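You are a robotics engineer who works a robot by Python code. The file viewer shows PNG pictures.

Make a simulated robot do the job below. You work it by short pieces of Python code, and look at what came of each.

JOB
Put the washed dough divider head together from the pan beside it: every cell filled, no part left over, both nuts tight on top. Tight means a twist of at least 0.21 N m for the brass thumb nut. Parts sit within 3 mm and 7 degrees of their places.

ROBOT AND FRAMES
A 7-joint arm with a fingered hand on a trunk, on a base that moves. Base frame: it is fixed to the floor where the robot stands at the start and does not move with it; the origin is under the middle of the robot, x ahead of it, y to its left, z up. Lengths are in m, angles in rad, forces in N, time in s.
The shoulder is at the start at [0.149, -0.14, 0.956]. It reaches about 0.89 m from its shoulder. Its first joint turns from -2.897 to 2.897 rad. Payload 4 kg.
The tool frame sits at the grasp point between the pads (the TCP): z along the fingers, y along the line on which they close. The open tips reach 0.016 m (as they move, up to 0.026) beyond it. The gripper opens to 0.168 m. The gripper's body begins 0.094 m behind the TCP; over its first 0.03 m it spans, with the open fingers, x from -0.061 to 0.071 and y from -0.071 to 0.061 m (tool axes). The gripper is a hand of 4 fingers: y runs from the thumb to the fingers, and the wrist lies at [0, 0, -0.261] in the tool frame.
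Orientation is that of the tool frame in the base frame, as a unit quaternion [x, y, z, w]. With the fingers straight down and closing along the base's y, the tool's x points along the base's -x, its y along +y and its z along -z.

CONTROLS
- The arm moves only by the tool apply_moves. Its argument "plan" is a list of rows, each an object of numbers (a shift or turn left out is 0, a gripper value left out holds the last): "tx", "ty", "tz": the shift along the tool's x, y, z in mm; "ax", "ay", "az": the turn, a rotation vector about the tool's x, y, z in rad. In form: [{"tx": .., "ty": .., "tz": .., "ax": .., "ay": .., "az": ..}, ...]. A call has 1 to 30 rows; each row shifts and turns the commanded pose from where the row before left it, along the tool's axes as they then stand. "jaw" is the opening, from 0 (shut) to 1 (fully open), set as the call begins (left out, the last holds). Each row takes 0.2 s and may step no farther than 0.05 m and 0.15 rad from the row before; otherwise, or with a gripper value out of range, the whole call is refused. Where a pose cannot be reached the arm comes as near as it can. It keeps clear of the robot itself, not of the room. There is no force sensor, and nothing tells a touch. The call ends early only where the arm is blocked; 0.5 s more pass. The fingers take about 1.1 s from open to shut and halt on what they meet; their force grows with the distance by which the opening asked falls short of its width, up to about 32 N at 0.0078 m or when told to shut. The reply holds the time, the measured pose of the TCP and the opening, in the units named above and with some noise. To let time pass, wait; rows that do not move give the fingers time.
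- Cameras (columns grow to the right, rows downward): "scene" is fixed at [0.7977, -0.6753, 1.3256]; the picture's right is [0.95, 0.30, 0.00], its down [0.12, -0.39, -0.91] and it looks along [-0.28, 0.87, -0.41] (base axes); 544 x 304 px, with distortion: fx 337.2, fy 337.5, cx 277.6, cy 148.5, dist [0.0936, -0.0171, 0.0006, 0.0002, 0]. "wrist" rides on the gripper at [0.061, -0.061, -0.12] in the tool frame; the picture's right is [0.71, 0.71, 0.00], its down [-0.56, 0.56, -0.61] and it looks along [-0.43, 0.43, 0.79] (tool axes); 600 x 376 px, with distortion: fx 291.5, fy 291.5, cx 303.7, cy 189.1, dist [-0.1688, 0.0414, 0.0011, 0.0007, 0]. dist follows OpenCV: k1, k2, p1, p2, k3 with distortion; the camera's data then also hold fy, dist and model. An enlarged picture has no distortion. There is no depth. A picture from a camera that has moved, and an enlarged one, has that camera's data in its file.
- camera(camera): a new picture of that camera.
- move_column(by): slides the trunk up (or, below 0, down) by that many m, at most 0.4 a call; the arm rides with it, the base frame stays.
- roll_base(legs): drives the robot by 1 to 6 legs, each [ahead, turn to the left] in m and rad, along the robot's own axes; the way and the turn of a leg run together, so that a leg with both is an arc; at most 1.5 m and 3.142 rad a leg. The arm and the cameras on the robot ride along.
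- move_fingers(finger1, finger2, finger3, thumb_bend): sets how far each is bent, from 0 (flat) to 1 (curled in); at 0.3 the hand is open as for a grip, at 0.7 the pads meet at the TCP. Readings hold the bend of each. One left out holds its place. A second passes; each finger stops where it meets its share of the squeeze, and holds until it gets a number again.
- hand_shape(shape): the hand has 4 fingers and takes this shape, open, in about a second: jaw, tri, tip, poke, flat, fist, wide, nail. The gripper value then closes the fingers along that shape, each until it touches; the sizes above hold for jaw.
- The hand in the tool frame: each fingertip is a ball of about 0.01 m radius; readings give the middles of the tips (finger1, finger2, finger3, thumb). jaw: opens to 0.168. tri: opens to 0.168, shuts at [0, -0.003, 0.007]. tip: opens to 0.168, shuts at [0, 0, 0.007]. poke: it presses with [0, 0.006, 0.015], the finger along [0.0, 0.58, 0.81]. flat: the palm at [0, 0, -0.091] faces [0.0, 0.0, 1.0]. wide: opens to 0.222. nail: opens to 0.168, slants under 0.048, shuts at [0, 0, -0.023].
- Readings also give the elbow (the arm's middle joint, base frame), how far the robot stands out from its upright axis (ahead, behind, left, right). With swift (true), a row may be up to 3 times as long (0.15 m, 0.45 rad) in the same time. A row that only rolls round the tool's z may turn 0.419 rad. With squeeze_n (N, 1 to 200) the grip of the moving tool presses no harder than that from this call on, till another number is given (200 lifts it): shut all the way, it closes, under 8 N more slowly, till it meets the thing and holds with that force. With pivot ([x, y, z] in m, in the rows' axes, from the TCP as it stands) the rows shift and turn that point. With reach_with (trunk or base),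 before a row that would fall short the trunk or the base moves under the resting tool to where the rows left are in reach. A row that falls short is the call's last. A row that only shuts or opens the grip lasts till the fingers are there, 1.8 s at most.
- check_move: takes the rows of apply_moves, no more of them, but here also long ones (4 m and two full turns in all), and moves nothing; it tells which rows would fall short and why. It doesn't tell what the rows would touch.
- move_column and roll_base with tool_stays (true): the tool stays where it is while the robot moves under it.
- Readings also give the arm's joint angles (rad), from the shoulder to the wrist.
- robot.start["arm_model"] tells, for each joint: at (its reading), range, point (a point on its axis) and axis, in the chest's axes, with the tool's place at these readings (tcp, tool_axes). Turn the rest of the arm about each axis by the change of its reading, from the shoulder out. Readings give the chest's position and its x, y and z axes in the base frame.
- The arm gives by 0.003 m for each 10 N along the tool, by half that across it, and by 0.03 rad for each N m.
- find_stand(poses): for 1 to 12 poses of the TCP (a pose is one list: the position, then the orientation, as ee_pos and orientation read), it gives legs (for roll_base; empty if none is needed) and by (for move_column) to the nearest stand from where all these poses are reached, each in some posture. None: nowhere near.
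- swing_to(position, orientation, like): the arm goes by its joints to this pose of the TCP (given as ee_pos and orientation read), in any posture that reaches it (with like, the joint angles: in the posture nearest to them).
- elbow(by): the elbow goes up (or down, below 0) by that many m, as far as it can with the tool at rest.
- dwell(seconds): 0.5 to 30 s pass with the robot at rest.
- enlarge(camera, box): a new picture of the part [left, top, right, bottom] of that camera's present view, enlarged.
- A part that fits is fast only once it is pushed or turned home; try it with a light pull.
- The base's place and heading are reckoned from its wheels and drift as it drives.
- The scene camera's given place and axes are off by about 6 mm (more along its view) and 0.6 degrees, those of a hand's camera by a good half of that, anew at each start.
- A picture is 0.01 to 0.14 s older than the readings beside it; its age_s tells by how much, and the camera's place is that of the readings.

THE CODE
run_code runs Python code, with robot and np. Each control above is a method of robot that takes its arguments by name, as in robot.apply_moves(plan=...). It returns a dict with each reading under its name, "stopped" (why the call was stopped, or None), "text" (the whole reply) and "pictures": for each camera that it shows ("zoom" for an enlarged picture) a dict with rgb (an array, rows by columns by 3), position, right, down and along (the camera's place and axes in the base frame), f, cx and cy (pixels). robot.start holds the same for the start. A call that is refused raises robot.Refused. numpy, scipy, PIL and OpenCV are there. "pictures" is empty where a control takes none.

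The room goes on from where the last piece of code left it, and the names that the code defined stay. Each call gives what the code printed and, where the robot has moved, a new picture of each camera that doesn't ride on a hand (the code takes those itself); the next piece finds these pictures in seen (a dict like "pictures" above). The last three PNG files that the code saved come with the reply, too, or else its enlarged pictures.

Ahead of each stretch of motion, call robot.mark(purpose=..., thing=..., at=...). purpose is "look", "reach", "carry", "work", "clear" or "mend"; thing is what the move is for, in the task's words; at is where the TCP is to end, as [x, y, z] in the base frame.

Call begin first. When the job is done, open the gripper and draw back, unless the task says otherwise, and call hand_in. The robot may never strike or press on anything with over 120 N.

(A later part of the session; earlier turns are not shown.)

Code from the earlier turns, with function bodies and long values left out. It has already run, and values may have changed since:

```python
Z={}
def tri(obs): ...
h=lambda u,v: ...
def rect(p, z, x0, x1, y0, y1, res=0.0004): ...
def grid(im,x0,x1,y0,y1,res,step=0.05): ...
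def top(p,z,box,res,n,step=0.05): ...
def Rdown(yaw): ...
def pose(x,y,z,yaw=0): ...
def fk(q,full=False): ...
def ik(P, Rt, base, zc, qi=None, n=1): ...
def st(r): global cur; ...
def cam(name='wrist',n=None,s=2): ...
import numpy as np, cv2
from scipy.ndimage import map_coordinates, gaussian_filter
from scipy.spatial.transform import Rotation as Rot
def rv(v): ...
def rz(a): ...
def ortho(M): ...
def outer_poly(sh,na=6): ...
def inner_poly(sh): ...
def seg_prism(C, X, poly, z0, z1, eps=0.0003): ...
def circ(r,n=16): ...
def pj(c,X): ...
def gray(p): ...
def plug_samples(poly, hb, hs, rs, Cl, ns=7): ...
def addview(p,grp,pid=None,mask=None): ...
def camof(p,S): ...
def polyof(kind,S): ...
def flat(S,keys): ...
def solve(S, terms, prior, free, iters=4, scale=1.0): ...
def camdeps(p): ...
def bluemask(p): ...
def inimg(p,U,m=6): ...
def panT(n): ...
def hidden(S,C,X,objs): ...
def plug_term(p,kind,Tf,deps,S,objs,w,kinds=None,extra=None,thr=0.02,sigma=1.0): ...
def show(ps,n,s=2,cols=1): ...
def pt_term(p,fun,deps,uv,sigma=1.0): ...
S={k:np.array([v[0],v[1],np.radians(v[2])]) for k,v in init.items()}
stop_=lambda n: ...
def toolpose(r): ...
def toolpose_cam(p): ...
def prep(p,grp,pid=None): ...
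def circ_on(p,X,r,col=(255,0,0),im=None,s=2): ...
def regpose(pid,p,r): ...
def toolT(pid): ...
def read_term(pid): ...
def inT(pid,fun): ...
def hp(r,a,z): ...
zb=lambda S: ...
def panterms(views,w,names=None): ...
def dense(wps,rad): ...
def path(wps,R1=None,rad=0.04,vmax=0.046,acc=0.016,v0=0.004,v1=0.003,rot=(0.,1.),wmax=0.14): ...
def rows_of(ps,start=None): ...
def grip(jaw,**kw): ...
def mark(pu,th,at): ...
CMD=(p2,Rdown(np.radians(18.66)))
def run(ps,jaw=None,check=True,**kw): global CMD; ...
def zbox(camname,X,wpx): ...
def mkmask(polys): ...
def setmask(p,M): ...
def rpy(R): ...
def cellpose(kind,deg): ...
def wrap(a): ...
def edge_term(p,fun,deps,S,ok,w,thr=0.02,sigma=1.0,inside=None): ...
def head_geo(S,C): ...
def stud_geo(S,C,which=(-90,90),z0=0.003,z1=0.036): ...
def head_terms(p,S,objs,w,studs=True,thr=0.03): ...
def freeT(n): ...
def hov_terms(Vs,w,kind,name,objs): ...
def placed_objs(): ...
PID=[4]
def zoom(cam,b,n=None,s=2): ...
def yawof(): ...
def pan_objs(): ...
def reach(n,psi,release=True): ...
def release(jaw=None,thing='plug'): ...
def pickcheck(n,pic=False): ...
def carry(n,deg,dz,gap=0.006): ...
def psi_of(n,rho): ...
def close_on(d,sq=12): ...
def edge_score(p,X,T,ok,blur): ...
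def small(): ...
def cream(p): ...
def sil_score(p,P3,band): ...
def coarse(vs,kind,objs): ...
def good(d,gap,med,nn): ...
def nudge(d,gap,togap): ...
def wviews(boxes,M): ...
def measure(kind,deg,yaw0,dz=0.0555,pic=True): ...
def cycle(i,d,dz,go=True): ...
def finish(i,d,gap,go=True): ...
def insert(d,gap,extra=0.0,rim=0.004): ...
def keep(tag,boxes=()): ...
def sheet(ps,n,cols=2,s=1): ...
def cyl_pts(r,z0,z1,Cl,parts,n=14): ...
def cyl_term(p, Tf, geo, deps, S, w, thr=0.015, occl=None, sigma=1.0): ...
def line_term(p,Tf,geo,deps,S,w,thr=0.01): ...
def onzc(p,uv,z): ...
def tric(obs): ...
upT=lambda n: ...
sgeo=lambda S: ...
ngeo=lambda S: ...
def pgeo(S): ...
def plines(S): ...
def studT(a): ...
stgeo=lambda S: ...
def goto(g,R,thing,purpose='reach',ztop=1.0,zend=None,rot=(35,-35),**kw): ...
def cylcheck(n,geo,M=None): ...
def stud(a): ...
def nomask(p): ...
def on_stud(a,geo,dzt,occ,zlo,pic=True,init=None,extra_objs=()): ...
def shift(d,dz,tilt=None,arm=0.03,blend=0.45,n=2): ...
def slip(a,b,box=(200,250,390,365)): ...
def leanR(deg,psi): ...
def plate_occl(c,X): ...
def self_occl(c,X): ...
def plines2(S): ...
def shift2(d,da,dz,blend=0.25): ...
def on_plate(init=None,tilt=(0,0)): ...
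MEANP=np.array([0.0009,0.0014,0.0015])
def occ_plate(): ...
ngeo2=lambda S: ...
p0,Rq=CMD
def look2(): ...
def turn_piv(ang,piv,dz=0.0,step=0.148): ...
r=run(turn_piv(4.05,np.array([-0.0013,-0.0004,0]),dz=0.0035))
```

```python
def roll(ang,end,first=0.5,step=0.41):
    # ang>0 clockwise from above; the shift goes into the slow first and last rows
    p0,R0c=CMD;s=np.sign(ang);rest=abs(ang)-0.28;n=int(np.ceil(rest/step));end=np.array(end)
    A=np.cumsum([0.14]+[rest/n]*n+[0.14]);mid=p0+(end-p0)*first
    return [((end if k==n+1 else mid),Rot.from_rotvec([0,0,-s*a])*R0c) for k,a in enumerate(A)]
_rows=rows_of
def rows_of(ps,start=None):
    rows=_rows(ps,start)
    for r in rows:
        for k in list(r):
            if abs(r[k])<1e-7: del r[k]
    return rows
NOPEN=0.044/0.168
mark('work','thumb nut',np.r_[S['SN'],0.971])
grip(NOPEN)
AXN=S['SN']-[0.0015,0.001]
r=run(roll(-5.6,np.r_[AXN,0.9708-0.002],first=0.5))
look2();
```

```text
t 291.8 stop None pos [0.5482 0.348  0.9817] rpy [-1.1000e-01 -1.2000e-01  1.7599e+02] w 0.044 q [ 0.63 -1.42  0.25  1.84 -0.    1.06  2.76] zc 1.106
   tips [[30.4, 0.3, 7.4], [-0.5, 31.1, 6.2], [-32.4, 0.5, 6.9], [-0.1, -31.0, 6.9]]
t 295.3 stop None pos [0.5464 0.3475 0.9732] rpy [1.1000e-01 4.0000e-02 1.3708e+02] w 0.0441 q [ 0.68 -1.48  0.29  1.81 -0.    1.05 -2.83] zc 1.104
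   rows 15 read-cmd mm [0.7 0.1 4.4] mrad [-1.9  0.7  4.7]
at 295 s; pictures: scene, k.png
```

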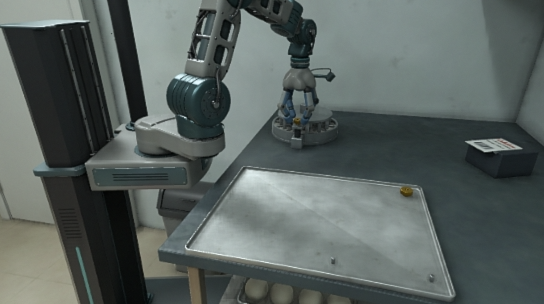

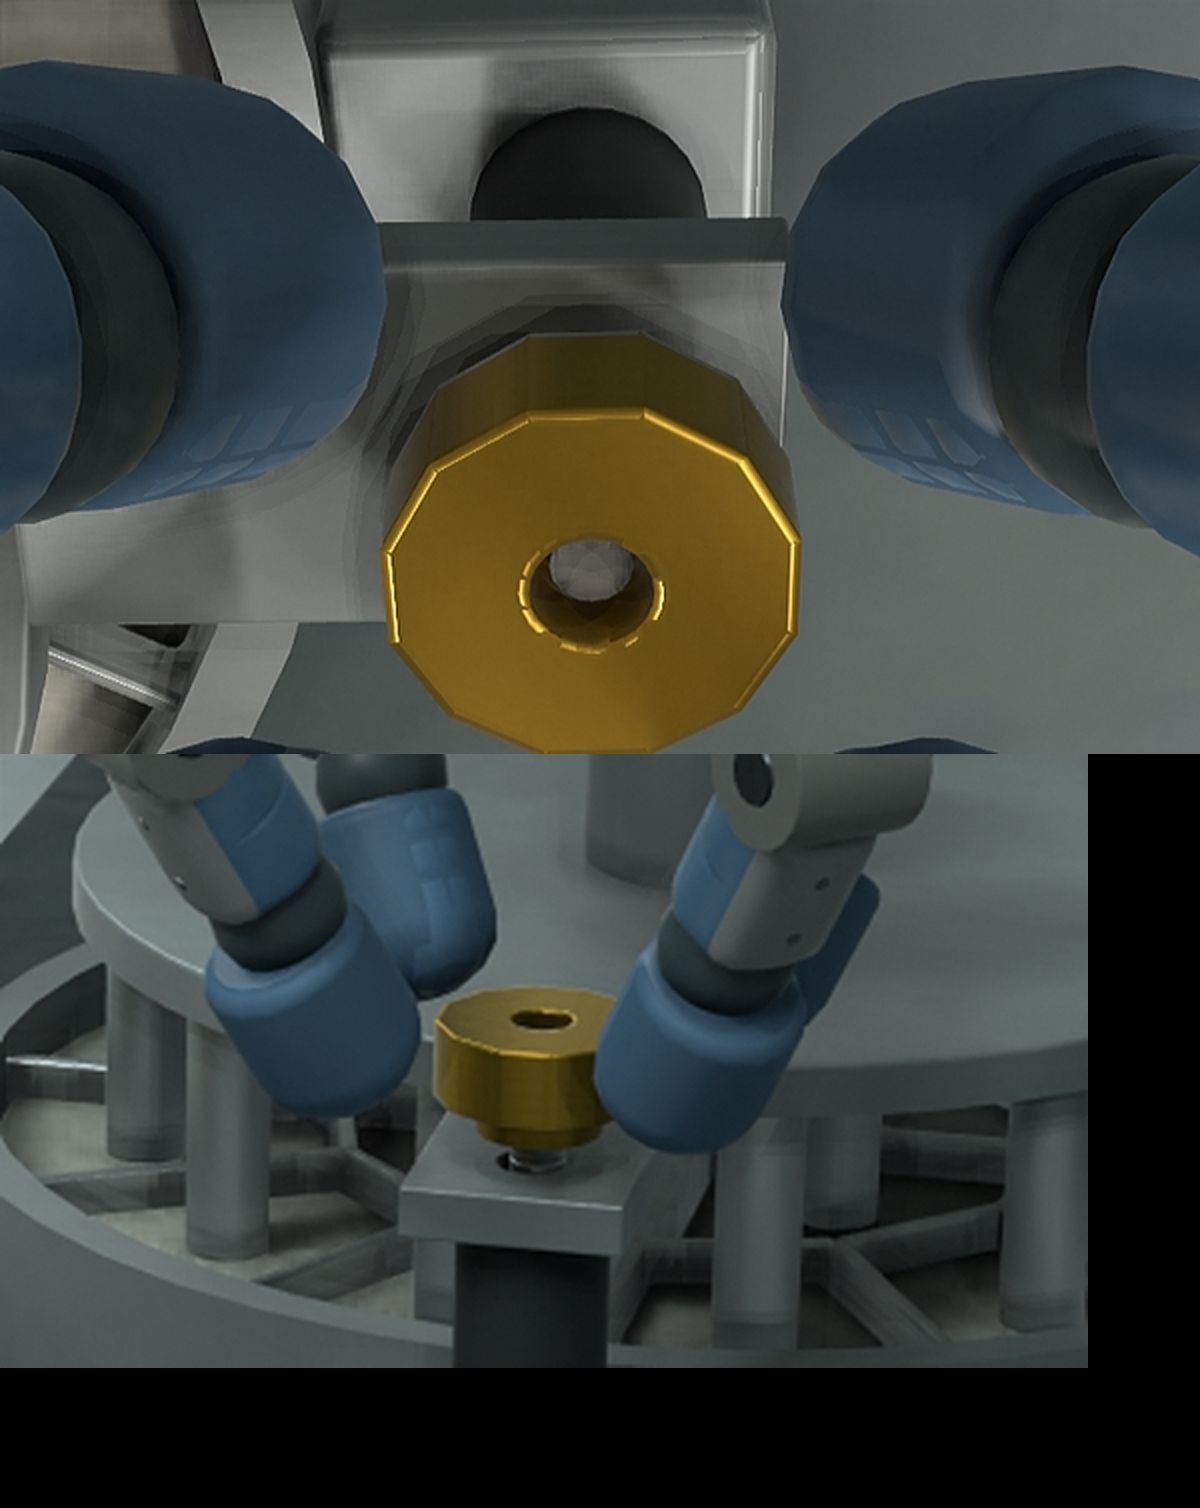

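```python
def nutz(sk='SN',z0=None,pic=False):
    F=prep(zoom('scene',zbox('scene',np.r_[S[sk],0.958],46)),'scene');a=F['rgb'].astype(np.float32)
    gold=((a[...,0]-a[...,2])>0.35*a[...,0])&(a[...,0]>35)
    c=camof(F,S);u=pj(c,np.r_[S[sk],0.955][None])[0];cols=range(int(u[0])-10,int(u[0])+11)
    g=np.clip((a[...,0]-a[...,2])/(a[...,0]+10)/0.6,0,1);vs=[]
    for x in cols:
        k=np.where(gold[:,x])[0]
        if len(k): k=k.max();vs.append(k-3+g[k-3:k+5,x].sum()/max(g[k-3,x],.3)-0.5)
    v=np.median(vs);dirn=(c[1][:2]-S[sk]);dirn/=np.linalg.norm(dirn)
    zs=np.linspace(0.94,0.975,71);V=pj(c,np.c_[np.tile(S[sk]+dirn*0.0086,(71,1)),zs])[:,1]
    z=np.interp(-v,-V,zs);print('   hub bottom z %.4f  over the plate %.2f mm'%(z,(z-0.9467)*1000));return z,F
z,_=nutz()
p0,Rq=CMD;mark('work','thumb nut',np.r_[S['SN'],0.9645])
r=run([(np.r_[AXN,0.965],Rq),(np.r_[AXN,0.9613],Rq)],check=False)
r=grip(0,squeeze_n=14)
z,F0=nutz();a=zoom('wrist',[256,90,356,190])
r=run(roll(5.6,CMD[0]-[0,0,0.0012]));print((np.array(r['fingertips'])*1000).round(1).tolist())
z,F1=nutz();b=zoom('wrist',[256,90,356,190]);sheet([a,b,F0,F1],'k',2,1)
```

```text
hub bottom z 0.9516  over the plate 4.91 mm
t 296.0 stop None pos [0.5468 0.3474 0.9653] rpy [ 1.5000e-01 -6.0000e-02  1.3682e+02] w 0.0441 q [ 0.68 -1.48  0.3   1.81 -0.    1.02 -2.83] zc 1.104
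   rows 2 read-cmd mm [ 1.1 -0.   4. ] mrad [-1.1  2.6  0.2]
t 297.6 stop None pos [0.5467 0.3474 0.9652] rpy [2.1000e-01 8.0000e-02 1.3682e+02] w 0.0232 q [ 0.68 -1.48  0.3   1.81  0.    1.02 -2.83] zc 1.104
   tips [[21.9, 0.1, 6.5], [0.6, 21.6, 7.4], [-21.0, -0.1, 6.0], [-0.3, -18.4, 5.9]]
   hub bottom z 0.9516  over the plate 4.94 mm
t 301.1 stop None pos [0.5453 0.3499 0.9638] rpy [-1.2000e-01  1.1000e-01  1.7576e+02] w 0.0238 q [ 0.7  -1.5   0.32  1.82  0.    1.01  2.77] zc 1.108
   rows 15 read-cmd mm [-0.4  2.5  3.7] mrad [ 1.9 -2.1 -3.4]
[[20.9, 0.5, 5.6], [0.7, 21.9, 6.0], [-20.3, -0.1, 5.9], [-0.3, -18.4, 5.9]]
   hub bottom z 0.9703  over the plate 23.62 mm
at 301 s; pictures: scene, k.png
```

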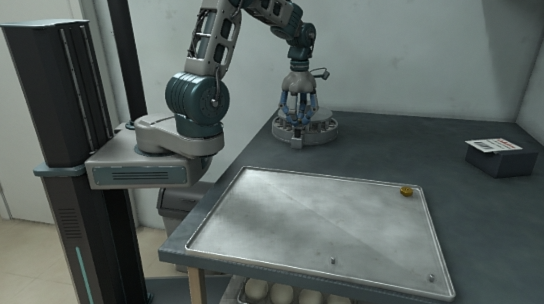

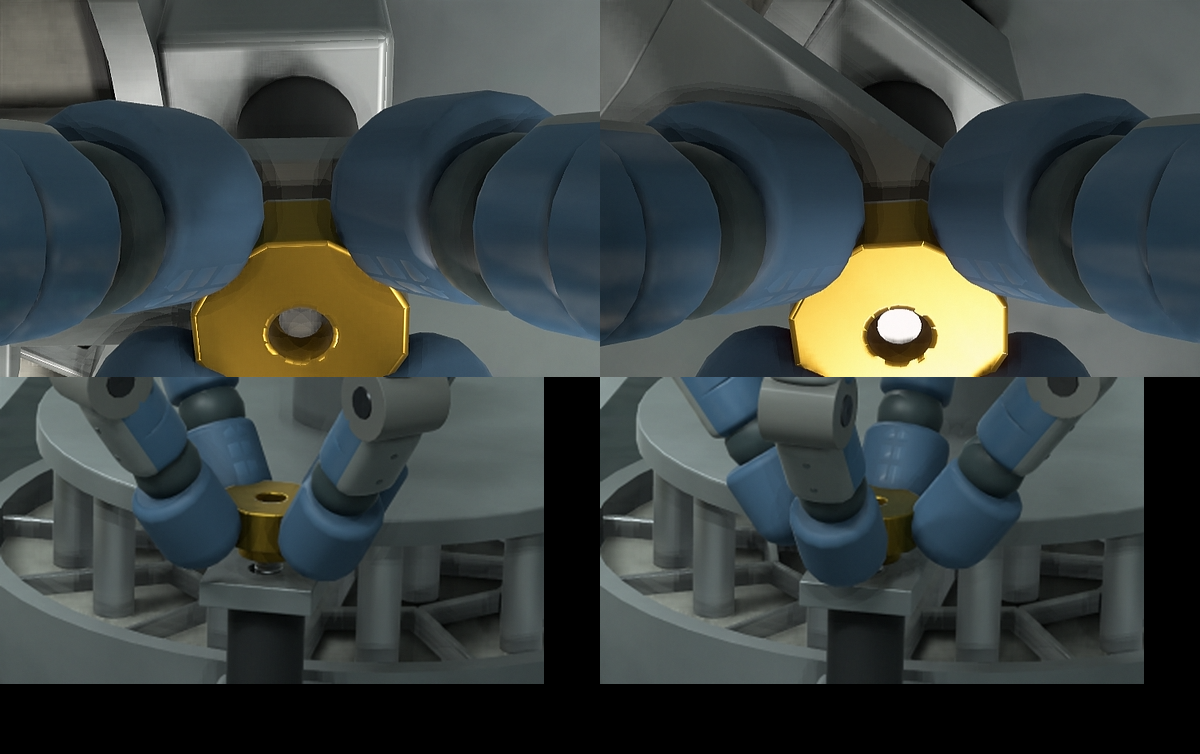

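```python
grip(NOPEN)
r=run(roll(-5.6,np.r_[AXN,0.9605]))
z,F0=nutz();a=zoom('wrist',[256,100,356,200]);sheet([a,F0],'k',2,1)
```

```text
t 302.1 stop None pos [0.547  0.3492 0.9632] rpy [  0.     0.   175.99] w 0.0452 q [ 0.7  -1.5   0.32  1.81  0.    1.01  2.77] zc 1.108
   tips [[30.6, -0.3, 6.7], [-0.1, 32.1, 5.8], [-30.4, -0.6, 7.5], [0.0, -30.6, 5.8]]
t 305.6 stop None pos [0.5475 0.3504 0.9658] rpy [  0.19  -0.17 137.18] w 0.0453 q [ 0.68 -1.48  0.3   1.82 -0.    1.03 -2.83] zc 1.103
   rows 15 read-cmd mm [1.8 3.  5.3] mrad [-0.4  4.5  6.6]
   hub bottom z 0.9505  over the plate 3.85 mm
at 306 s; pictures: scene, k.png
```

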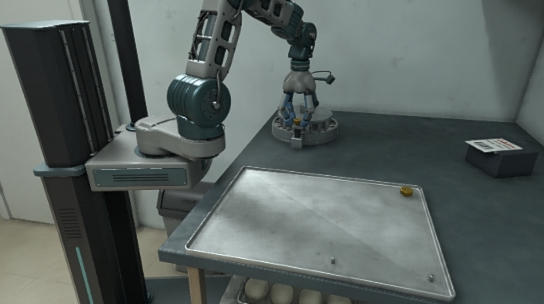

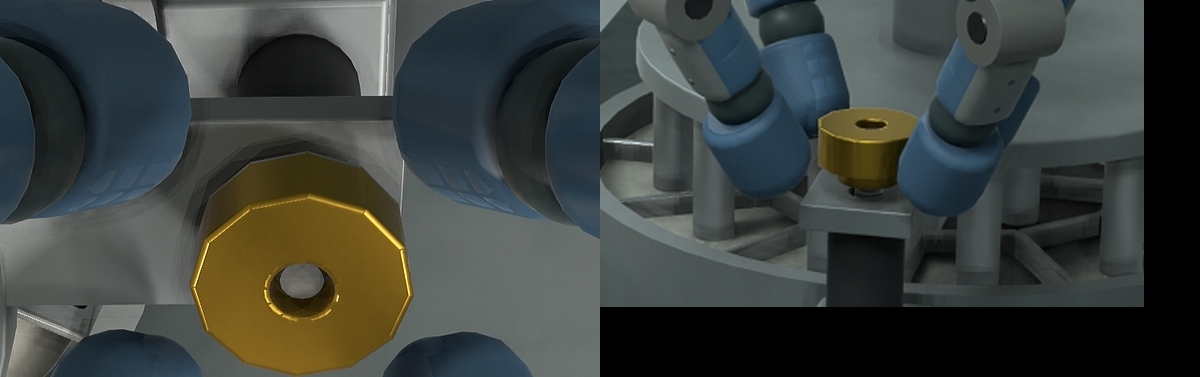

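```python
S['n12']=np.array([0.01455,0.0145,0.0036,0.0041])
def nut_fit(z=None,pic=None,init=None):
    V,pid=wviews(([250,100,360,215],),np.zeros((376,600),bool));v=V[0];v['dbg']=[];v=nomask(v)
    R,p=toolT(pid)(S);c=camof(v,S)
    a=v['rgb'].astype(np.float32);v['g']=gaussian_filter(np.clip((a[...,0]-a[...,2])/(a[...,0]+15),0,1),0.8)
    def geo(S,c):
        x=S['N'];Rr,h_,z0,rh=S['n12'];an=x[3]+np.arange(13)*np.pi/6;P=np.c_[Rr*np.cos(an),Rr*np.sin(an)]+x[:2];X=[];T=[];I=[]
        for i in range(12):
            e=P[i+1]-P[i];n=np.array([e[1],-e[0]]);n/=np.linalg.norm(n);f=FACE[i]
            for t in (.2,.4,.6,.8): X.append(np.r_[P[i]+t*e,x[2]+(z0 if f>0 else h_-.0003)]);T.append(np.r_[e/np.linalg.norm(e),0]);I.append(np.r_[-n,0])
        return np.array(X),np.array(T),np.array(I)
    def setface():
        x=S['N'];an=x[3]+(np.arange(12)+.5)*np.pi/6;d=c[1][:2]-x[:2];return (np.cos(an)*d[0]+np.sin(an)*d[1]-0.014)/np.linalg.norm(d)
    zb=(z if z is not None else p[2]-0.014);best=None
    # coarse: gold blob centroid is hidden by fingers, so try a few starts
    for a0 in np.radians([0,10,20]):
        S['N']=np.r_[p[:2] if init is None else (p+R@init)[:2],zb,a0];pr={'N':(S['N'].copy(),[.003,.003,.0012,1.])}
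        for w in (30,18,10,5,3):
            FACE=setface();X,T,I=geo(S,c);v['dbg'].clear()
            t=edge_term(v,lambda S,c:geo(S,c)[:2],['N'],S,np.repeat(np.abs(FACE)>.06,4),w,0.04,1.0,I)
            if t is None: break
            r_,sd=solve(S,[t],pr,['N'],iters=2,scale=max(1,w/3))
        sc=(np.abs(r_)<1).sum()
        if best is None or sc>best[0]: best=(sc,S['N'].copy(),len(r_),list(v['dbg']))
    S['N']=best[1];v['dbg'][:]=best[3];it=R.T@(S['N'][:3]-p);rel=(np.degrees(S['N'][3])-rpy(R)[2])%30
    print('   nut fit',best[0],'/',best[2],'in tool mm',(it*1000).round(1),'world off',((S['N'][:2]-p[:2])*1000).round(1),'angle world %.1f, in hand %.1f'%(np.degrees(S['N'][3])%30,rel))
    if pic: sheet([v],pic,1,1)
    return it,S['N'][:2]-p[:2],rel,v
it,off,rel,v=nut_fit(0.9505,'k')
```

```text
nut fit 39 / 39 in tool mm [ 1.7 -0.1  9.1] world off [ 1.3 -1.1] angle world 29.5, in hand 12.5
at 306 s; pictures: k.png
```

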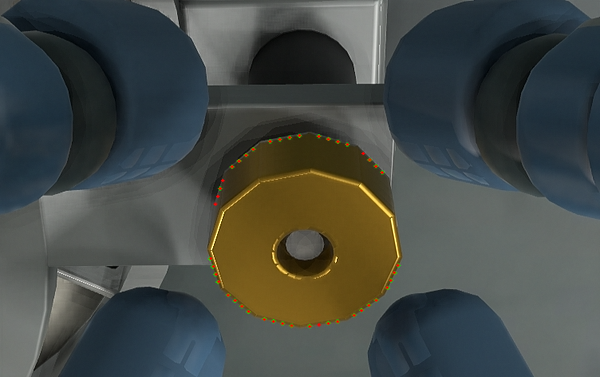

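```python
S['n12'][0]=0.015
it,off,rel,v=nut_fit(0.9505,'k');print(toolT(PID[0])(S)[1],S['N'],CMD[0])
```

```text
nut fit 41 / 41 in tool mm [ 0.3  1.4 12.1] world off [-0.8 -1.2] angle world 29.4, in hand 12.4
[0.54760276 0.34968515 0.96385099] [0.54681861 0.34849188 0.95177421 0.51234946] [0.54570984 0.34741001 0.9605    ]
at 306 s; pictures: k.png
```

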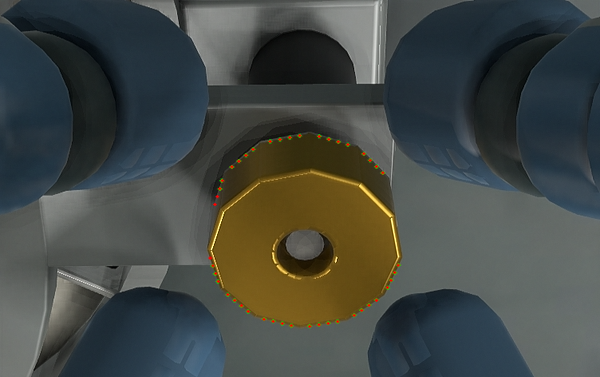

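```python
AXN=AXN+[-0.0003,-0.0006]
def stroke(AX,zc,zn,sq=14,ang=5.6,back=True,sk='SN',zb=None):
    r=grip(0,squeeze_n=sq)
    _,_,r0,v0=nut_fit(zn)
    r=run(roll(ang,np.r_[AX,zc]));print('   tips',(np.array(r['fingertips'])*1000).round(1).tolist())
    _,_,r1,v1=nut_fit(zn-0.0011*ang/5.6);print('   slip deg (mod 30)',round((r1-r0+15)%30-15,1))
    if not back: return None,v0,v1
    grip(NOPEN);run(roll(-ang,np.r_[AX,zc if zb is None else zb]))
    z,F=nutz(sk);return z,v1,F
z,v1,F1=stroke(AXN,0.9595,0.9505)
if abs(z-0.9494)<0.0005: z,v2,F2=stroke(AXN,0.959,z);sheet([v1,F1,v2,F2],'k',2,1)
```

```text
t 307.1 stop None pos [0.5476 0.35   0.9654] rpy [ 2.6000e-01 -2.0000e-02  1.3682e+02] w 0.0253 q [ 0.68 -1.48  0.3   1.82 -0.    1.03 -2.83] zc 1.103
   tips [[20.9, 0.4, 6.7], [0.8, 22.3, 5.8], [-19.0, 0.2, 7.4], [-0.7, -20.2, 5.2]]
   nut fit 10 / 10 in tool mm [-0.3  1.3 12. ] world off [-1.1 -0.7] angle world 0.5, in hand 13.8
t 310.7 stop None pos [0.5458 0.3484 0.9639] rpy [  0.     0.   175.87] w 0.0245 q [ 0.65 -1.44  0.28  1.85 -0.    1.01  2.77] zc 1.104
   rows 15 read-cmd mm [0.4 1.6 4.4] mrad [ 0.   0.  -1.4]
   tips [[20.9, 0.4, 6.7], [-0.1, 21.2, 5.7], [-19.7, 0.2, 5.4], [0.0, -20.6, 6.3]]
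   nut fit 13 / 13 in tool mm [ 0.   1.  11.2] world off [-0.1 -1. ] angle world 12.0, in hand 16.1
   slip deg (mod 30) 2.3
t 311.9 stop None pos [0.5467 0.3473 0.9632] rpy [  0.     0.   175.87] w 0.0451 q [ 0.65 -1.44  0.28  1.85 -0.    1.01  2.77] zc 1.104
   tips [[31.9, -0.5, 6.0], [-0.1, 30.8, 7.2], [-31.7, -0.1, 5.4], [0.3, -32.1, 7.2]]
t 315.3 stop None pos [0.5454 0.349  0.9619] rpy [-3.6000e-01 -2.0000e-02  1.3704e+02] w 0.0446 q [ 0.67 -1.48  0.3   1.84  0.    1.   -2.83] zc 1.106
   rows 15 read-cmd mm [-0.   2.2  2.4] mrad [ 4.8 -4.1  4. ]
   hub bottom z 0.9497  over the plate 2.97 mm
t 316.6 stop None pos [0.5467 0.3486 0.963 ] rpy [-2.6000e-01  2.0000e-02  1.3672e+02] w 0.0241 q [ 0.67 -1.48  0.3   1.84  0.    1.   -2.83] zc 1.106
   tips [[21.7, -0.2, 6.1], [0.1, 22.2, 6.3], [-20.7, -0.2, 6.0], [-0.6, -19.8, 5.5]]
   nut fit 10 / 10 in tool mm [-0.5  1.  11.1] world off [-1.  -0.3] angle world 13.0, in hand 26.2
t 320.2 stop None pos [0.5469 0.3499 0.9613] rpy [  0.24  -0.22 175.64] w 0.024 q [ 0.61 -1.41  0.27  1.88 -0.    1.    2.77] zc 1.103
   rows 15 read-cmd mm [1.5 3.1 2.3] mrad [-3.9  4.1 -5.4]
   tips [[21.1, 0.1, 5.3], [0.3, 21.1, 6.5], [-20.2, -0.1, 6.3], [-0.6, -19.8, 5.5]]
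   nut fit 15 / 19 in tool mm [ 0.2  0.8 10.4] world off [ 0.  -0.8] angle world 24.3, in hand 28.5
   slip deg (mod 30) 2.3
t 321.3 stop None pos [0.546  0.3482 0.9618] rpy [1.1000e-01 0.0000e+00 1.7587e+02] w 0.0447 q [ 0.61 -1.41  0.26  1.87 -0.    1.    2.77] zc 1.103
   tips [[31.1, -0.1, 5.7], [-0.4, 31.9, 7.8], [-31.8, 0.2, 6.8], [-0.5, -31.9, 6.8]]
t 324.8 stop None pos [0.5468 0.348  0.9609] rpy [  0.17   0.19 136.93] w 0.0447 q [ 0.73 -1.53  0.34  1.78  0.    1.02 -2.83] zc 1.108
   rows 15 read-cmd mm [1.4 1.2 1.9] mrad [-4.5 -0.4  2.1]
   hub bottom z 0.9493  over the plate 2.57 mm
at 325 s; pictures: scene, k.png
```

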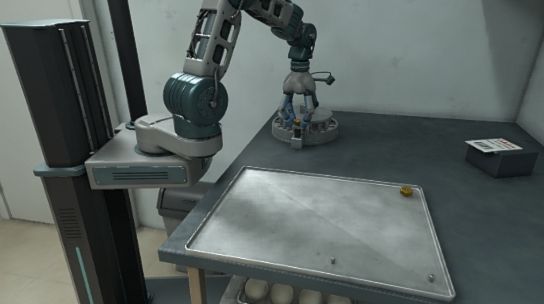

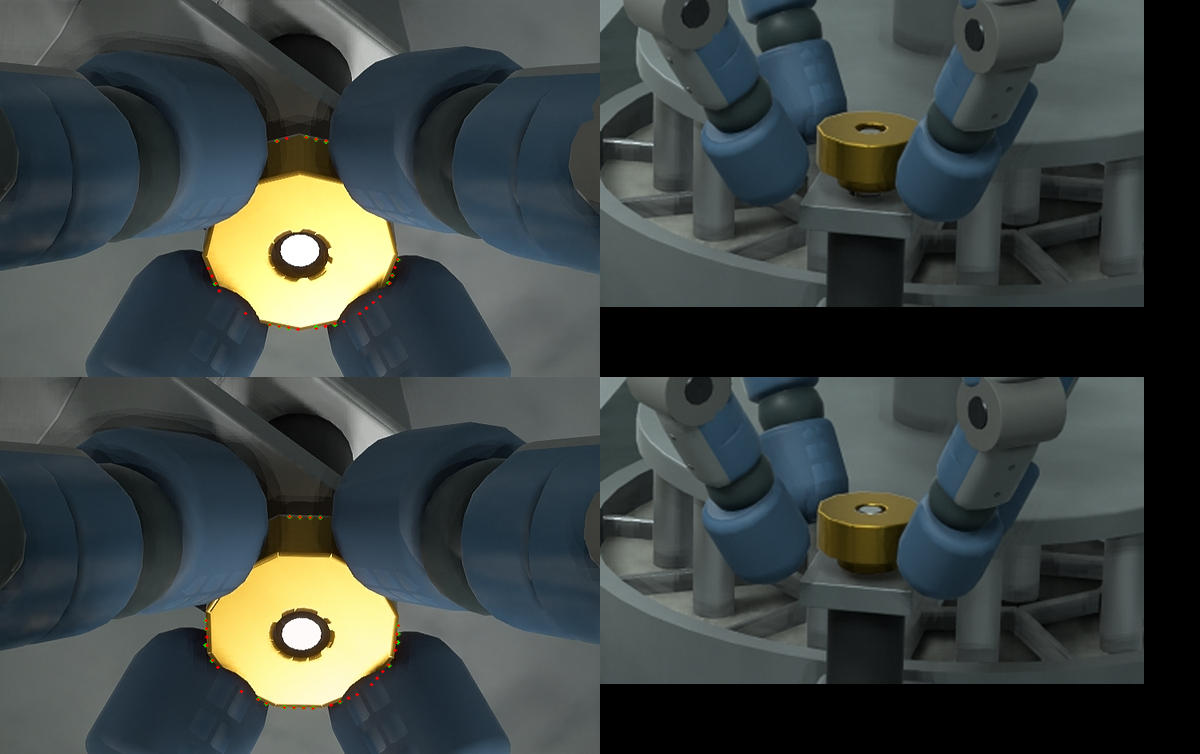

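```python
def nutz(sk='SN',F=None):
    if F is None: F=prep(zoom('scene',zbox('scene',np.r_[S[sk],0.958],46)),'scene')
    a=F['rgb'].astype(np.float32);g=np.clip((a[...,0]-a[...,2])/(a[...,0]+10)+0.05,0,1);gold=(g>0.4)&(a[...,0]>35)
    c=camof(F,S);u=pj(c,np.r_[S[sk],0.962][None])[0];vs=[]
    for x in range(int(u[0])-6,int(u[0])+9):
        k=np.where(gold[:,x])[0]
        if len(k): k=k.min();vs.append(k+3-g[k-4:k+4,x].sum()/max(g[k+3,x],.3)+0.5)
    v=np.median(vs);dirn=(c[1][:2]-S[sk]);dirn/=np.linalg.norm(dirn)
    zs=np.linspace(0.95,0.99,81);V=pj(c,np.c_[np.tile(S[sk]-dirn*0.0146,(81,1)),zs])[:,1]
    z=np.interp(-v,-V,zs)-0.0145;print('   by its top: hub bottom z %.4f  over the plate %.2f mm'%(z,(z-0.9467)*1000));return z,F
for F in (F0,F1,F2): z,_=nutz('SN',F)
z,v1,F3=stroke(AXN,0.959,z);sheet([v1,F3],'k',2,1)
```

```text
by its top: hub bottom z 0.9521  over the plate 5.36 mm
   by its top: hub bottom z 0.9510  over the plate 4.30 mm
   by its top: hub bottom z 0.9498  over the plate 3.14 mm
t 326.2 stop None pos [0.547  0.3471 0.963 ] rpy [2.1000e-01 8.0000e-02 1.3657e+02] w 0.0252 q [ 0.73 -1.53  0.34  1.78  0.    1.02 -2.83] zc 1.108
   tips [[20.5, 0.2, 6.3], [0.1, 21.4, 6.3], [-20.9, -0.5, 5.9], [-0.2, -21.0, 5.8]]
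   nut fit 10 / 10 in tool mm [-0.5  0.7 11.7] world off [-0.9 -0.2] angle world 26.8, in hand 10.1
t 330.1 stop None pos [0.5473 0.3481 0.9621] rpy [ 2.3000e-01 -1.1000e-01  1.7599e+02] w 0.0253 q [ 0.65 -1.45  0.29  1.85 -0.    1.    2.77] zc 1.107
   rows 15 read-cmd mm [1.9 1.3 3.1] mrad [-3.9  2.1  0.6]
   tips [[20.5, 0.2, 6.3], [-0.4, 20.5, 5.6], [-20.9, -0.5, 5.9], [-0.8, -20.1, 6.6]]
   nut fit 15 / 16 in tool mm [-0.3  0.4 11.4] world off [-0.3 -0.4] angle world 7.1, in hand 11.1
   slip deg (mod 30) 1.1
t 331.7 stop None pos [0.5468 0.3493 0.963 ] rpy [ 1.2000e-01 -1.1000e-01  1.7599e+02] w 0.0448 q [ 0.65 -1.45  0.29  1.85  0.    1.01  2.77] zc 1.107
   tips [[31.9, 0.7, 5.8], [-0.1, 31.5, 6.6], [-30.7, 0.2, 5.5], [0.1, -30.5, 6.4]]
t 335.2 stop None pos [0.5456 0.3471 0.961 ] rpy [-2.1000e-01 -8.0000e-02  1.3693e+02] w 0.045 q [ 0.7  -1.51  0.31  1.81  0.    1.01 -2.83] zc 1.104
   rows 15 read-cmd mm [0.2 0.3 2. ] mrad [ 3.7 -1.5  2.1]
   by its top: hub bottom z 0.9488  over the plate 2.09 mm
at 335 s; pictures: scene, k.png
```

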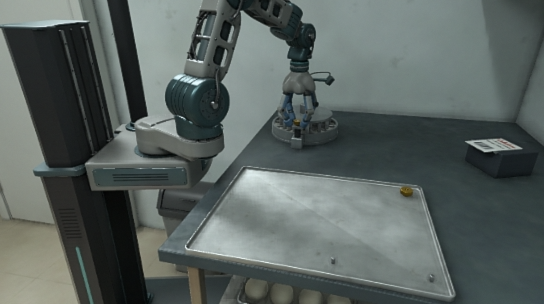

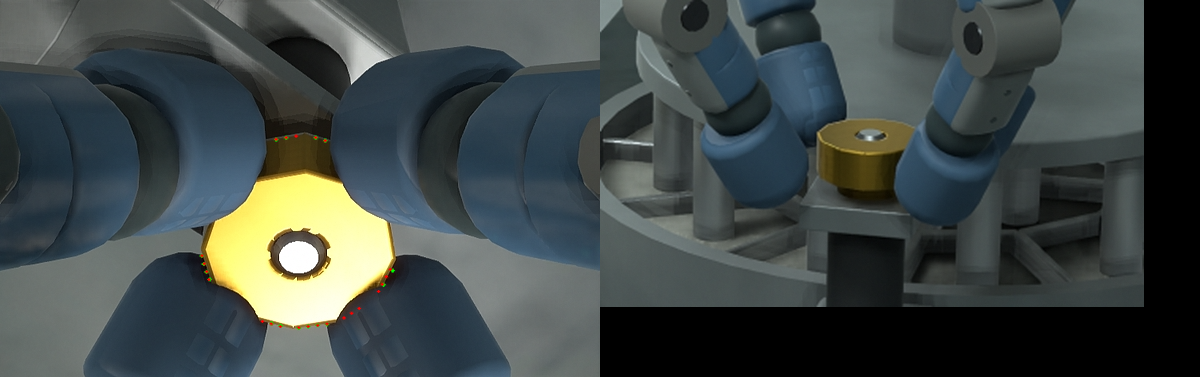

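```python
def lag():
    a=(Rot.from_quat(cur['orientation'])*CMD[1].inv()).as_rotvec()[2];R,p=toolT(PID[0])(S);b=(Rot.from_matrix(R)*CMD[1].inv()).as_rotvec()[2]
    return round(a*1000,1),round(b*1000,1)
def seg(ang,AX,zc,zn,r0):
    p0,R0c=CMD
    if ang>0.6: ps=roll(ang,np.r_[AX,zc])
    else:
        n=int(np.ceil(ang/0.1));ps=[(np.r_[AX,zc],Rot.from_rotvec([0,0,-ang*(k+1)/n])*R0c) for k in range(n)]
    r=run(ps);_,_,r1,v=nut_fit(zn);s=(r1-r0+8)%30-8
    print('   >> slip',round(s,1),'lag mrad',lag(),'tips',(np.array(r['fingertips'])[:,:2]*1000).round(1).tolist());return r1,s,v
grip(0,squeeze_n=14);_,_,r0,v=nut_fit(0.948);vs=[v]
for ang in (2.3,0.8,0.8,0.8,0.8):
    r0,s,v=seg(ang,AXN,0.959,0.9475,r0);vs.append(v)
    if abs(s)>4.5 or np.mean(lag())>5: break
sheet(vs[-4:],'k',2,1)
```

```text
t 336.6 stop None pos [0.5463 0.3485 0.9608] rpy [  0.     0.   136.67] w 0.0272 q [ 0.7  -1.51  0.31  1.82  0.    1.01 -2.83] zc 1.104
   tips [[21.5, -0.2, 5.4], [-0.2, 21.4, 6.7], [-21.4, -0.1, 6.3], [0.0, -22.4, 6.4]]
   nut fit 12 / 12 in tool mm [-0.1  0.4 12.4] world off [-0.4 -0.2] angle world 8.4, in hand 21.7
t 338.4 stop None pos [0.5472 0.3485 0.961 ] rpy [-0.11  0.    4.7 ] w 0.0269 q [ 0.69 -1.49  0.31  1.82  0.    1.01 -0.53] zc 1.106
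   rows 7 read-cmd mm [1.8 1.7 2. ] mrad [-2.  -0.1 -5.7]
   nut fit 13 / 13 in tool mm [-0.2  0.3 12.3] world off [0.2 0.3] angle world 0.1, in hand 25.4
   >> slip 3.7 lag mrad (np.float64(-5.7), np.float64(-5.1)) tips [[21.9, 0.6], [0.2, 20.9], [-21.6, 0.3], [-0.2, -20.5]]
t 340.5 stop None pos [0.547  0.3484 0.9612] rpy [ -0.21  -0.08 -40.6 ] w 0.0269 q [ 0.66 -1.46  0.3   1.84  0.    1.    0.26] zc 1.106
   rows 4 read-cmd mm [1.6 1.6 2.2] mrad [-3.7  1.4  3.6]
   nut fit 12 / 13 in tool mm [-0.   0.  12.1] world off [ 0. -0.] angle world 14.2, in hand 24.9
   >> slip -0.5 lag mrad (np.float64(3.6), np.float64(2.3)) tips [[21.9, 0.6], [0.2, 20.9], [-20.7, -0.4], [-0.2, -20.5]]
t 341.9 stop None pos [0.5469 0.3484 0.9612] rpy [ -0.09  -0.24 -86.27] w 0.0265 q [ 0.7  -1.5   0.32  1.82  0.    1.01  1.06] zc 1.106
   rows 4 read-cmd mm [1.5 1.6 2.2] mrad [-4.3  1.3  6.5]
   nut fit 14 / 14 in tool mm [-0.2 -0.  12.3] world off [-0.  -0.3] angle world 0.3, in hand 26.7
   >> slip 1.8 lag mrad (np.float64(6.5), np.float64(4.2)) tips [[21.9, 0.6], [0.2, 20.9], [-20.7, -0.4], [-0.2, -20.5]]
at 342 s; pictures: scene, k.png
```

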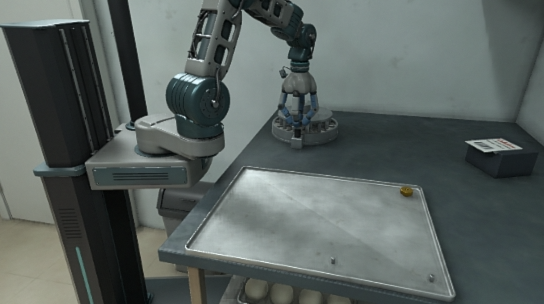

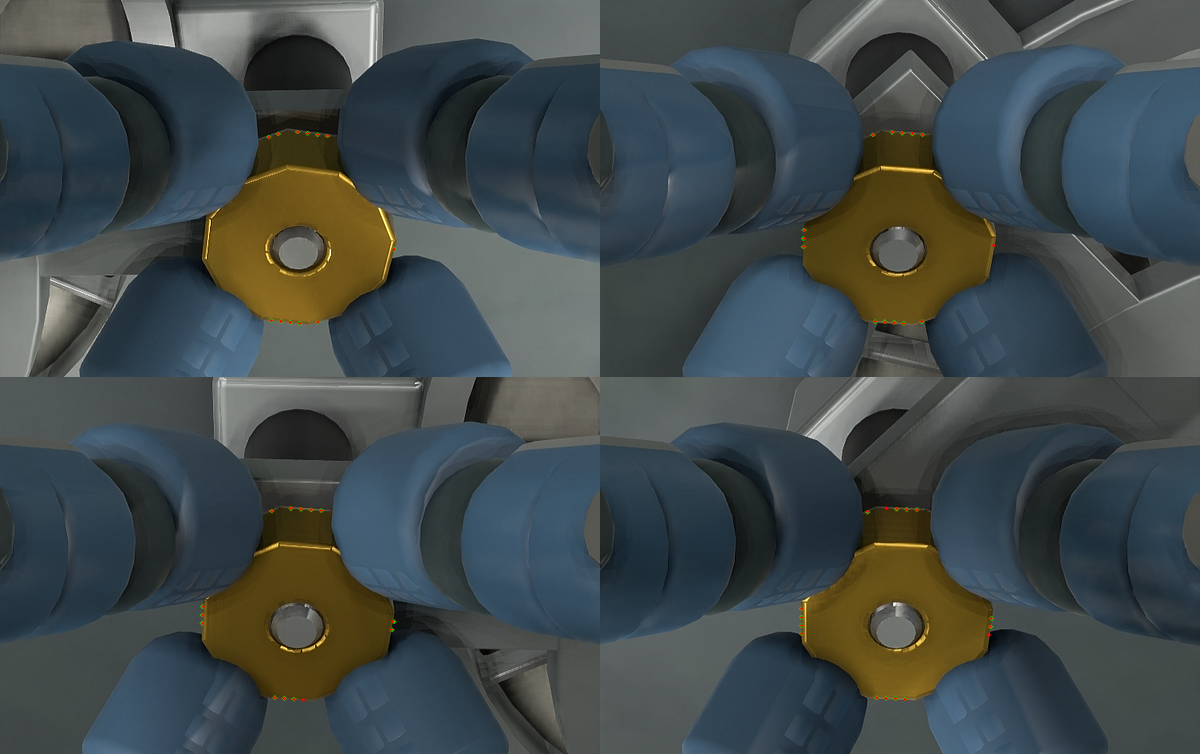

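```python
vs=[]
for ang in (0.8,0.85):
    r0,s,v=seg(ang,AXN,0.959,0.9475,r0);vs.append(v)
    if abs(s)>4.5 or np.mean(lag())>9: break
z,F=nutz();sheet(vs+[F],'k',2,1)
```

```text
t 343.2 stop None pos [0.5464 0.3482 0.9613] rpy [ 6.0000e-02 -1.5000e-01 -1.3195e+02] w 0.0257 q [ 0.66 -1.46  0.3   1.84  0.    1.    1.86] zc 1.106
   rows 4 read-cmd mm [1.  1.4 2.3] mrad [-2.6  1.   9.3]
   nut fit 15 / 15 in tool mm [-0.8 -0.2 13.1] world off [-0.7 -0.5] angle world 28.9, in hand 10.8
   >> slip 14.2 lag mrad (np.float64(9.3), np.float64(9.9)) tips [[20.0, 0.3], [-0.2, 20.1], [-20.7, -0.4], [-0.2, -20.5]]
   by its top: hub bottom z 0.9478  over the plate 1.11 mm
at 343 s; pictures: scene, k.png
```

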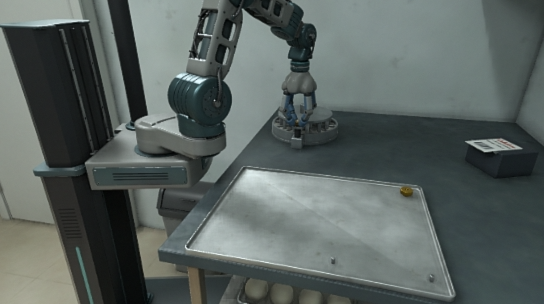

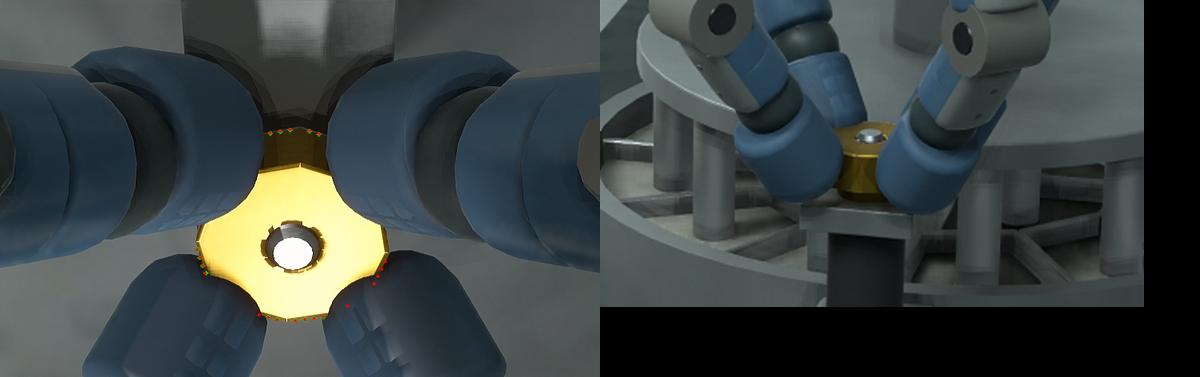

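```python
r=grip(0,squeeze_n=200);_,_,r0,v=nut_fit(0.9475);print(lag());vs=[v]
for ang in (0.2,0.2):
    r0,s,v=seg(ang,AXN,0.959,0.9475,r0);vs.append(v)
z,F=nutz();sheet(vs+[F],'k',2,1)
```

```text
t 344.0 stop None pos [0.5463 0.3482 0.9609] rpy [ 6.0000e-02 -1.5000e-01 -1.3159e+02] w 0.0261 q [ 0.66 -1.46  0.3   1.85  0.    1.    1.85] zc 1.106
   tips [[19.6, 0.0, 4.9], [-0.2, 20.1, 6.4], [-20.6, 0.4, 4.5], [-0.1, -20.0, 4.9]]
   nut fit 14 / 16 in tool mm [-0.8 -0.1 12.7] world off [-0.6 -0.5] angle world 28.4, in hand 10.1
(np.float64(15.6), np.float64(13.9))
t 344.9 stop None pos [0.5463 0.3481 0.9609] rpy [ 1.1000e-01 -4.0000e-02 -1.4306e+02] w 0.0262 q [ 0.65 -1.45  0.29  1.85  0.    1.    2.05] zc 1.106
   rows 2 read-cmd mm [0.9 1.3 1.9] mrad [-1.9 -0.6 15.4]
   nut fit 12 / 12 in tool mm [-0.8  0.  13. ] world off [-0.6 -0.6] angle world 18.8, in hand 11.9
   >> slip 1.8 lag mrad (np.float64(15.4), np.float64(13.3)) tips [[19.6, 0.0], [-0.2, 20.1], [-20.6, 0.4], [-0.1, -20.0]]
t 346.0 stop None pos [0.5462 0.348  0.9609] rpy [-3.0000e-02 -1.1000e-01 -1.5423e+02] w 0.0262 q [ 0.64 -1.44  0.29  1.86 -0.    1.    2.25] zc 1.106
   rows 2 read-cmd mm [0.8 1.2 1.9] mrad [-0.4  2.  20.4]
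   nut fit 9 / 9 in tool mm [-0.5 -0.  12.7] world off [-0.5 -0.2] angle world 8.4, in hand 12.6
   >> slip 0.7 lag mrad (np.float64(20.4), np.float64(20.2)) tips [[19.6, 0.0], [-0.2, 20.1], [-20.6, 0.4], [-0.1, -20.0]]
numpy/_core/fromnumeric.py:3860: RuntimeWarning: Mean of empty slice.
  return _methods._mean(a, axis=axis, dtype=dtype,
numpy/_core/_methods.py:144: RuntimeWarning: invalid value encountered in scalar divide
  ret = ret.dtype.type(ret / rcount)
   by its top: hub bottom z nan  over the plate nan mm
at 346 s; pictures: scene, k.png
```

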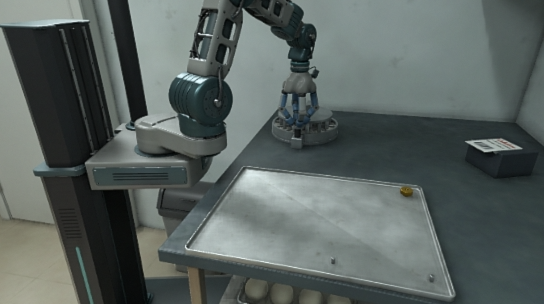

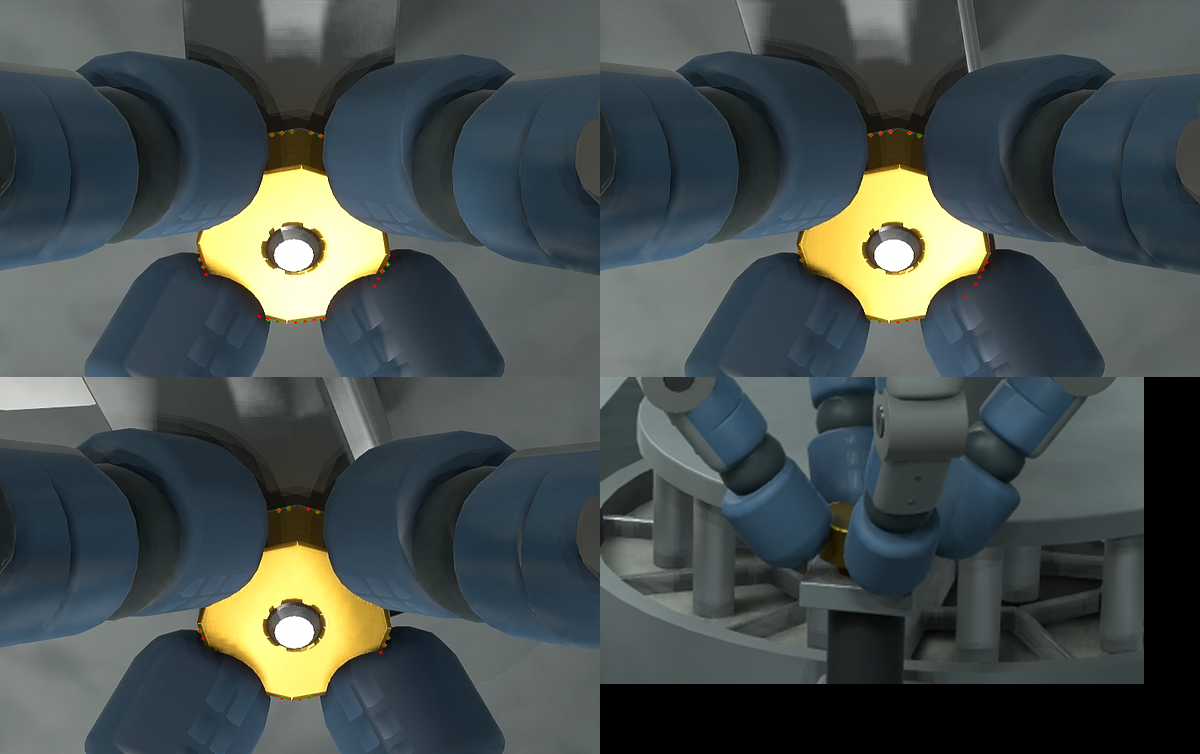

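```python
r=release(0.046/0.168,'thumb nut');print('lag after release',((Rot.from_quat(cur['orientation'])*CMD[1].inv()).as_rotvec()[2]*1000).round(1))
_,_,r0,v=nut_fit(0.9475)
ax=np.array([np.cos(0.068),np.sin(0.068)]);ay=np.array([-ax[1],ax[0]])
for uv in [(962-544,490-307),(990-544,590-307)]: print('right rim',(onzc(Z['n2'],uv,0.881)[:2]-S['n2'])@ax)
for uv in [(860-544,404-307),(700-544,387-307)]: print('far rim',(onzc(Z['n2'],uv,0.881)[:2]-S['n2'])@ay)
F=zoom('scene',zbox('scene',np.r_[S['SN'],0.958],46));sheet([v,F],'k',2,1)
```

```text
t 347.6 stop None pos [0.5466 0.3485 0.9613] rpy [  -0.16   -0.2  -155.51] w 0.046 q [ 0.64 -1.44  0.29  1.86 -0.    1.    2.27] zc 1.106
   tips [[31.4, 0.1, 5.5], [0.6, 32.0, 7.4], [-32.3, 0.2, 7.5], [-0.1, -33.8, 6.7]]
lag after release -2.0
   nut fit 41 / 41 in tool mm [-1.3  0.5 13.3] world off [-1. -1.] angle world 9.9, in hand 15.4
right rim 0.038159472386319566
right rim 0.03778067606303786
far rim 0.03794130109495929
far rim 0.03705642308356667
at 348 s; pictures: scene, k.png
```

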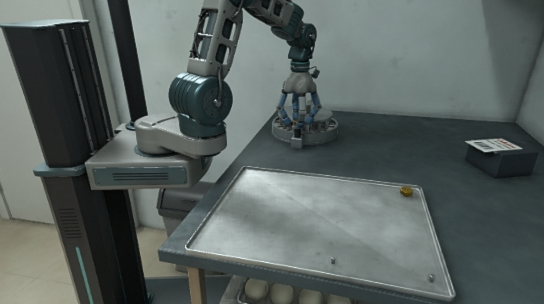

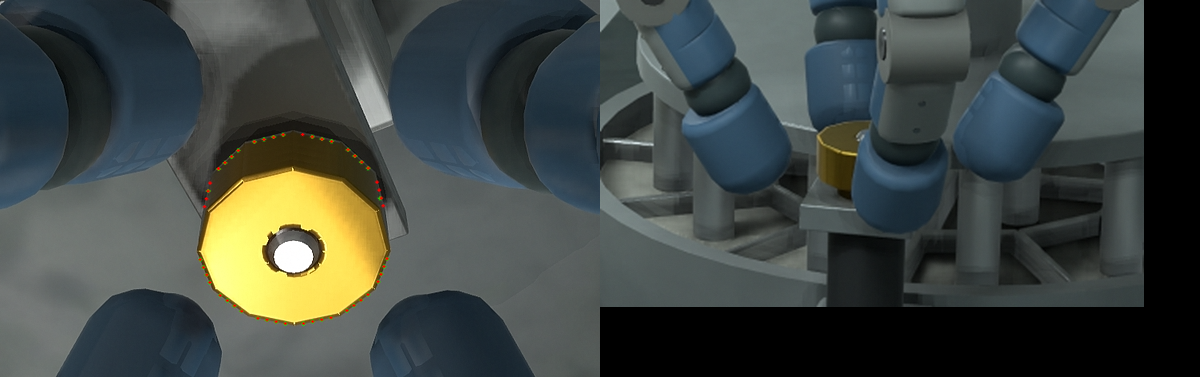

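```python
g=np.r_[S['n2'],0.897]-MEANP
dpsi=np.radians(-41.1)-yawof();print(np.degrees(dpsi))
ps=path([np.r_[CMD[0][:2],1.0],np.r_[g[:2],0.955],g],(np.array([0,0,dpsi]),),rad=[0.02,0.035],rot=(28,-25))
mark('reach','thumb nut',g-[0,0,0.01]);r=run(ps,jaw=0.041/0.168)
it,off,rel,v=nut_fit(0.8717+0.0005)
F=zoom('scene',zbox('scene',np.r_[S['n2'],0.885],60));sheet([v,F],'k',1,2);print(toolT(PID[0])(S)[1])
```

```text
114.3000172714423
t 351.6 stop None pos [0.8848 0.1331 0.898 ] rpy [  0.3   -0.13 -41.22] w 0.0411 q [ 0.74 -0.68  0.97  0.95 -0.    1.22 -0.59] zc 1.105
   rows 18 read-cmd mm [-0.2  1.7  2.5] mrad [ 2.3 -5.1 -2.1]
   nut fit 41 / 42 in tool mm [-1.8  0.5 26.6] world off [ 1.8 -0.8] angle world 3.9, in hand 15.0
[0.88343694 0.13448285 0.89814902]
at 352 s; pictures: scene, k.png
```

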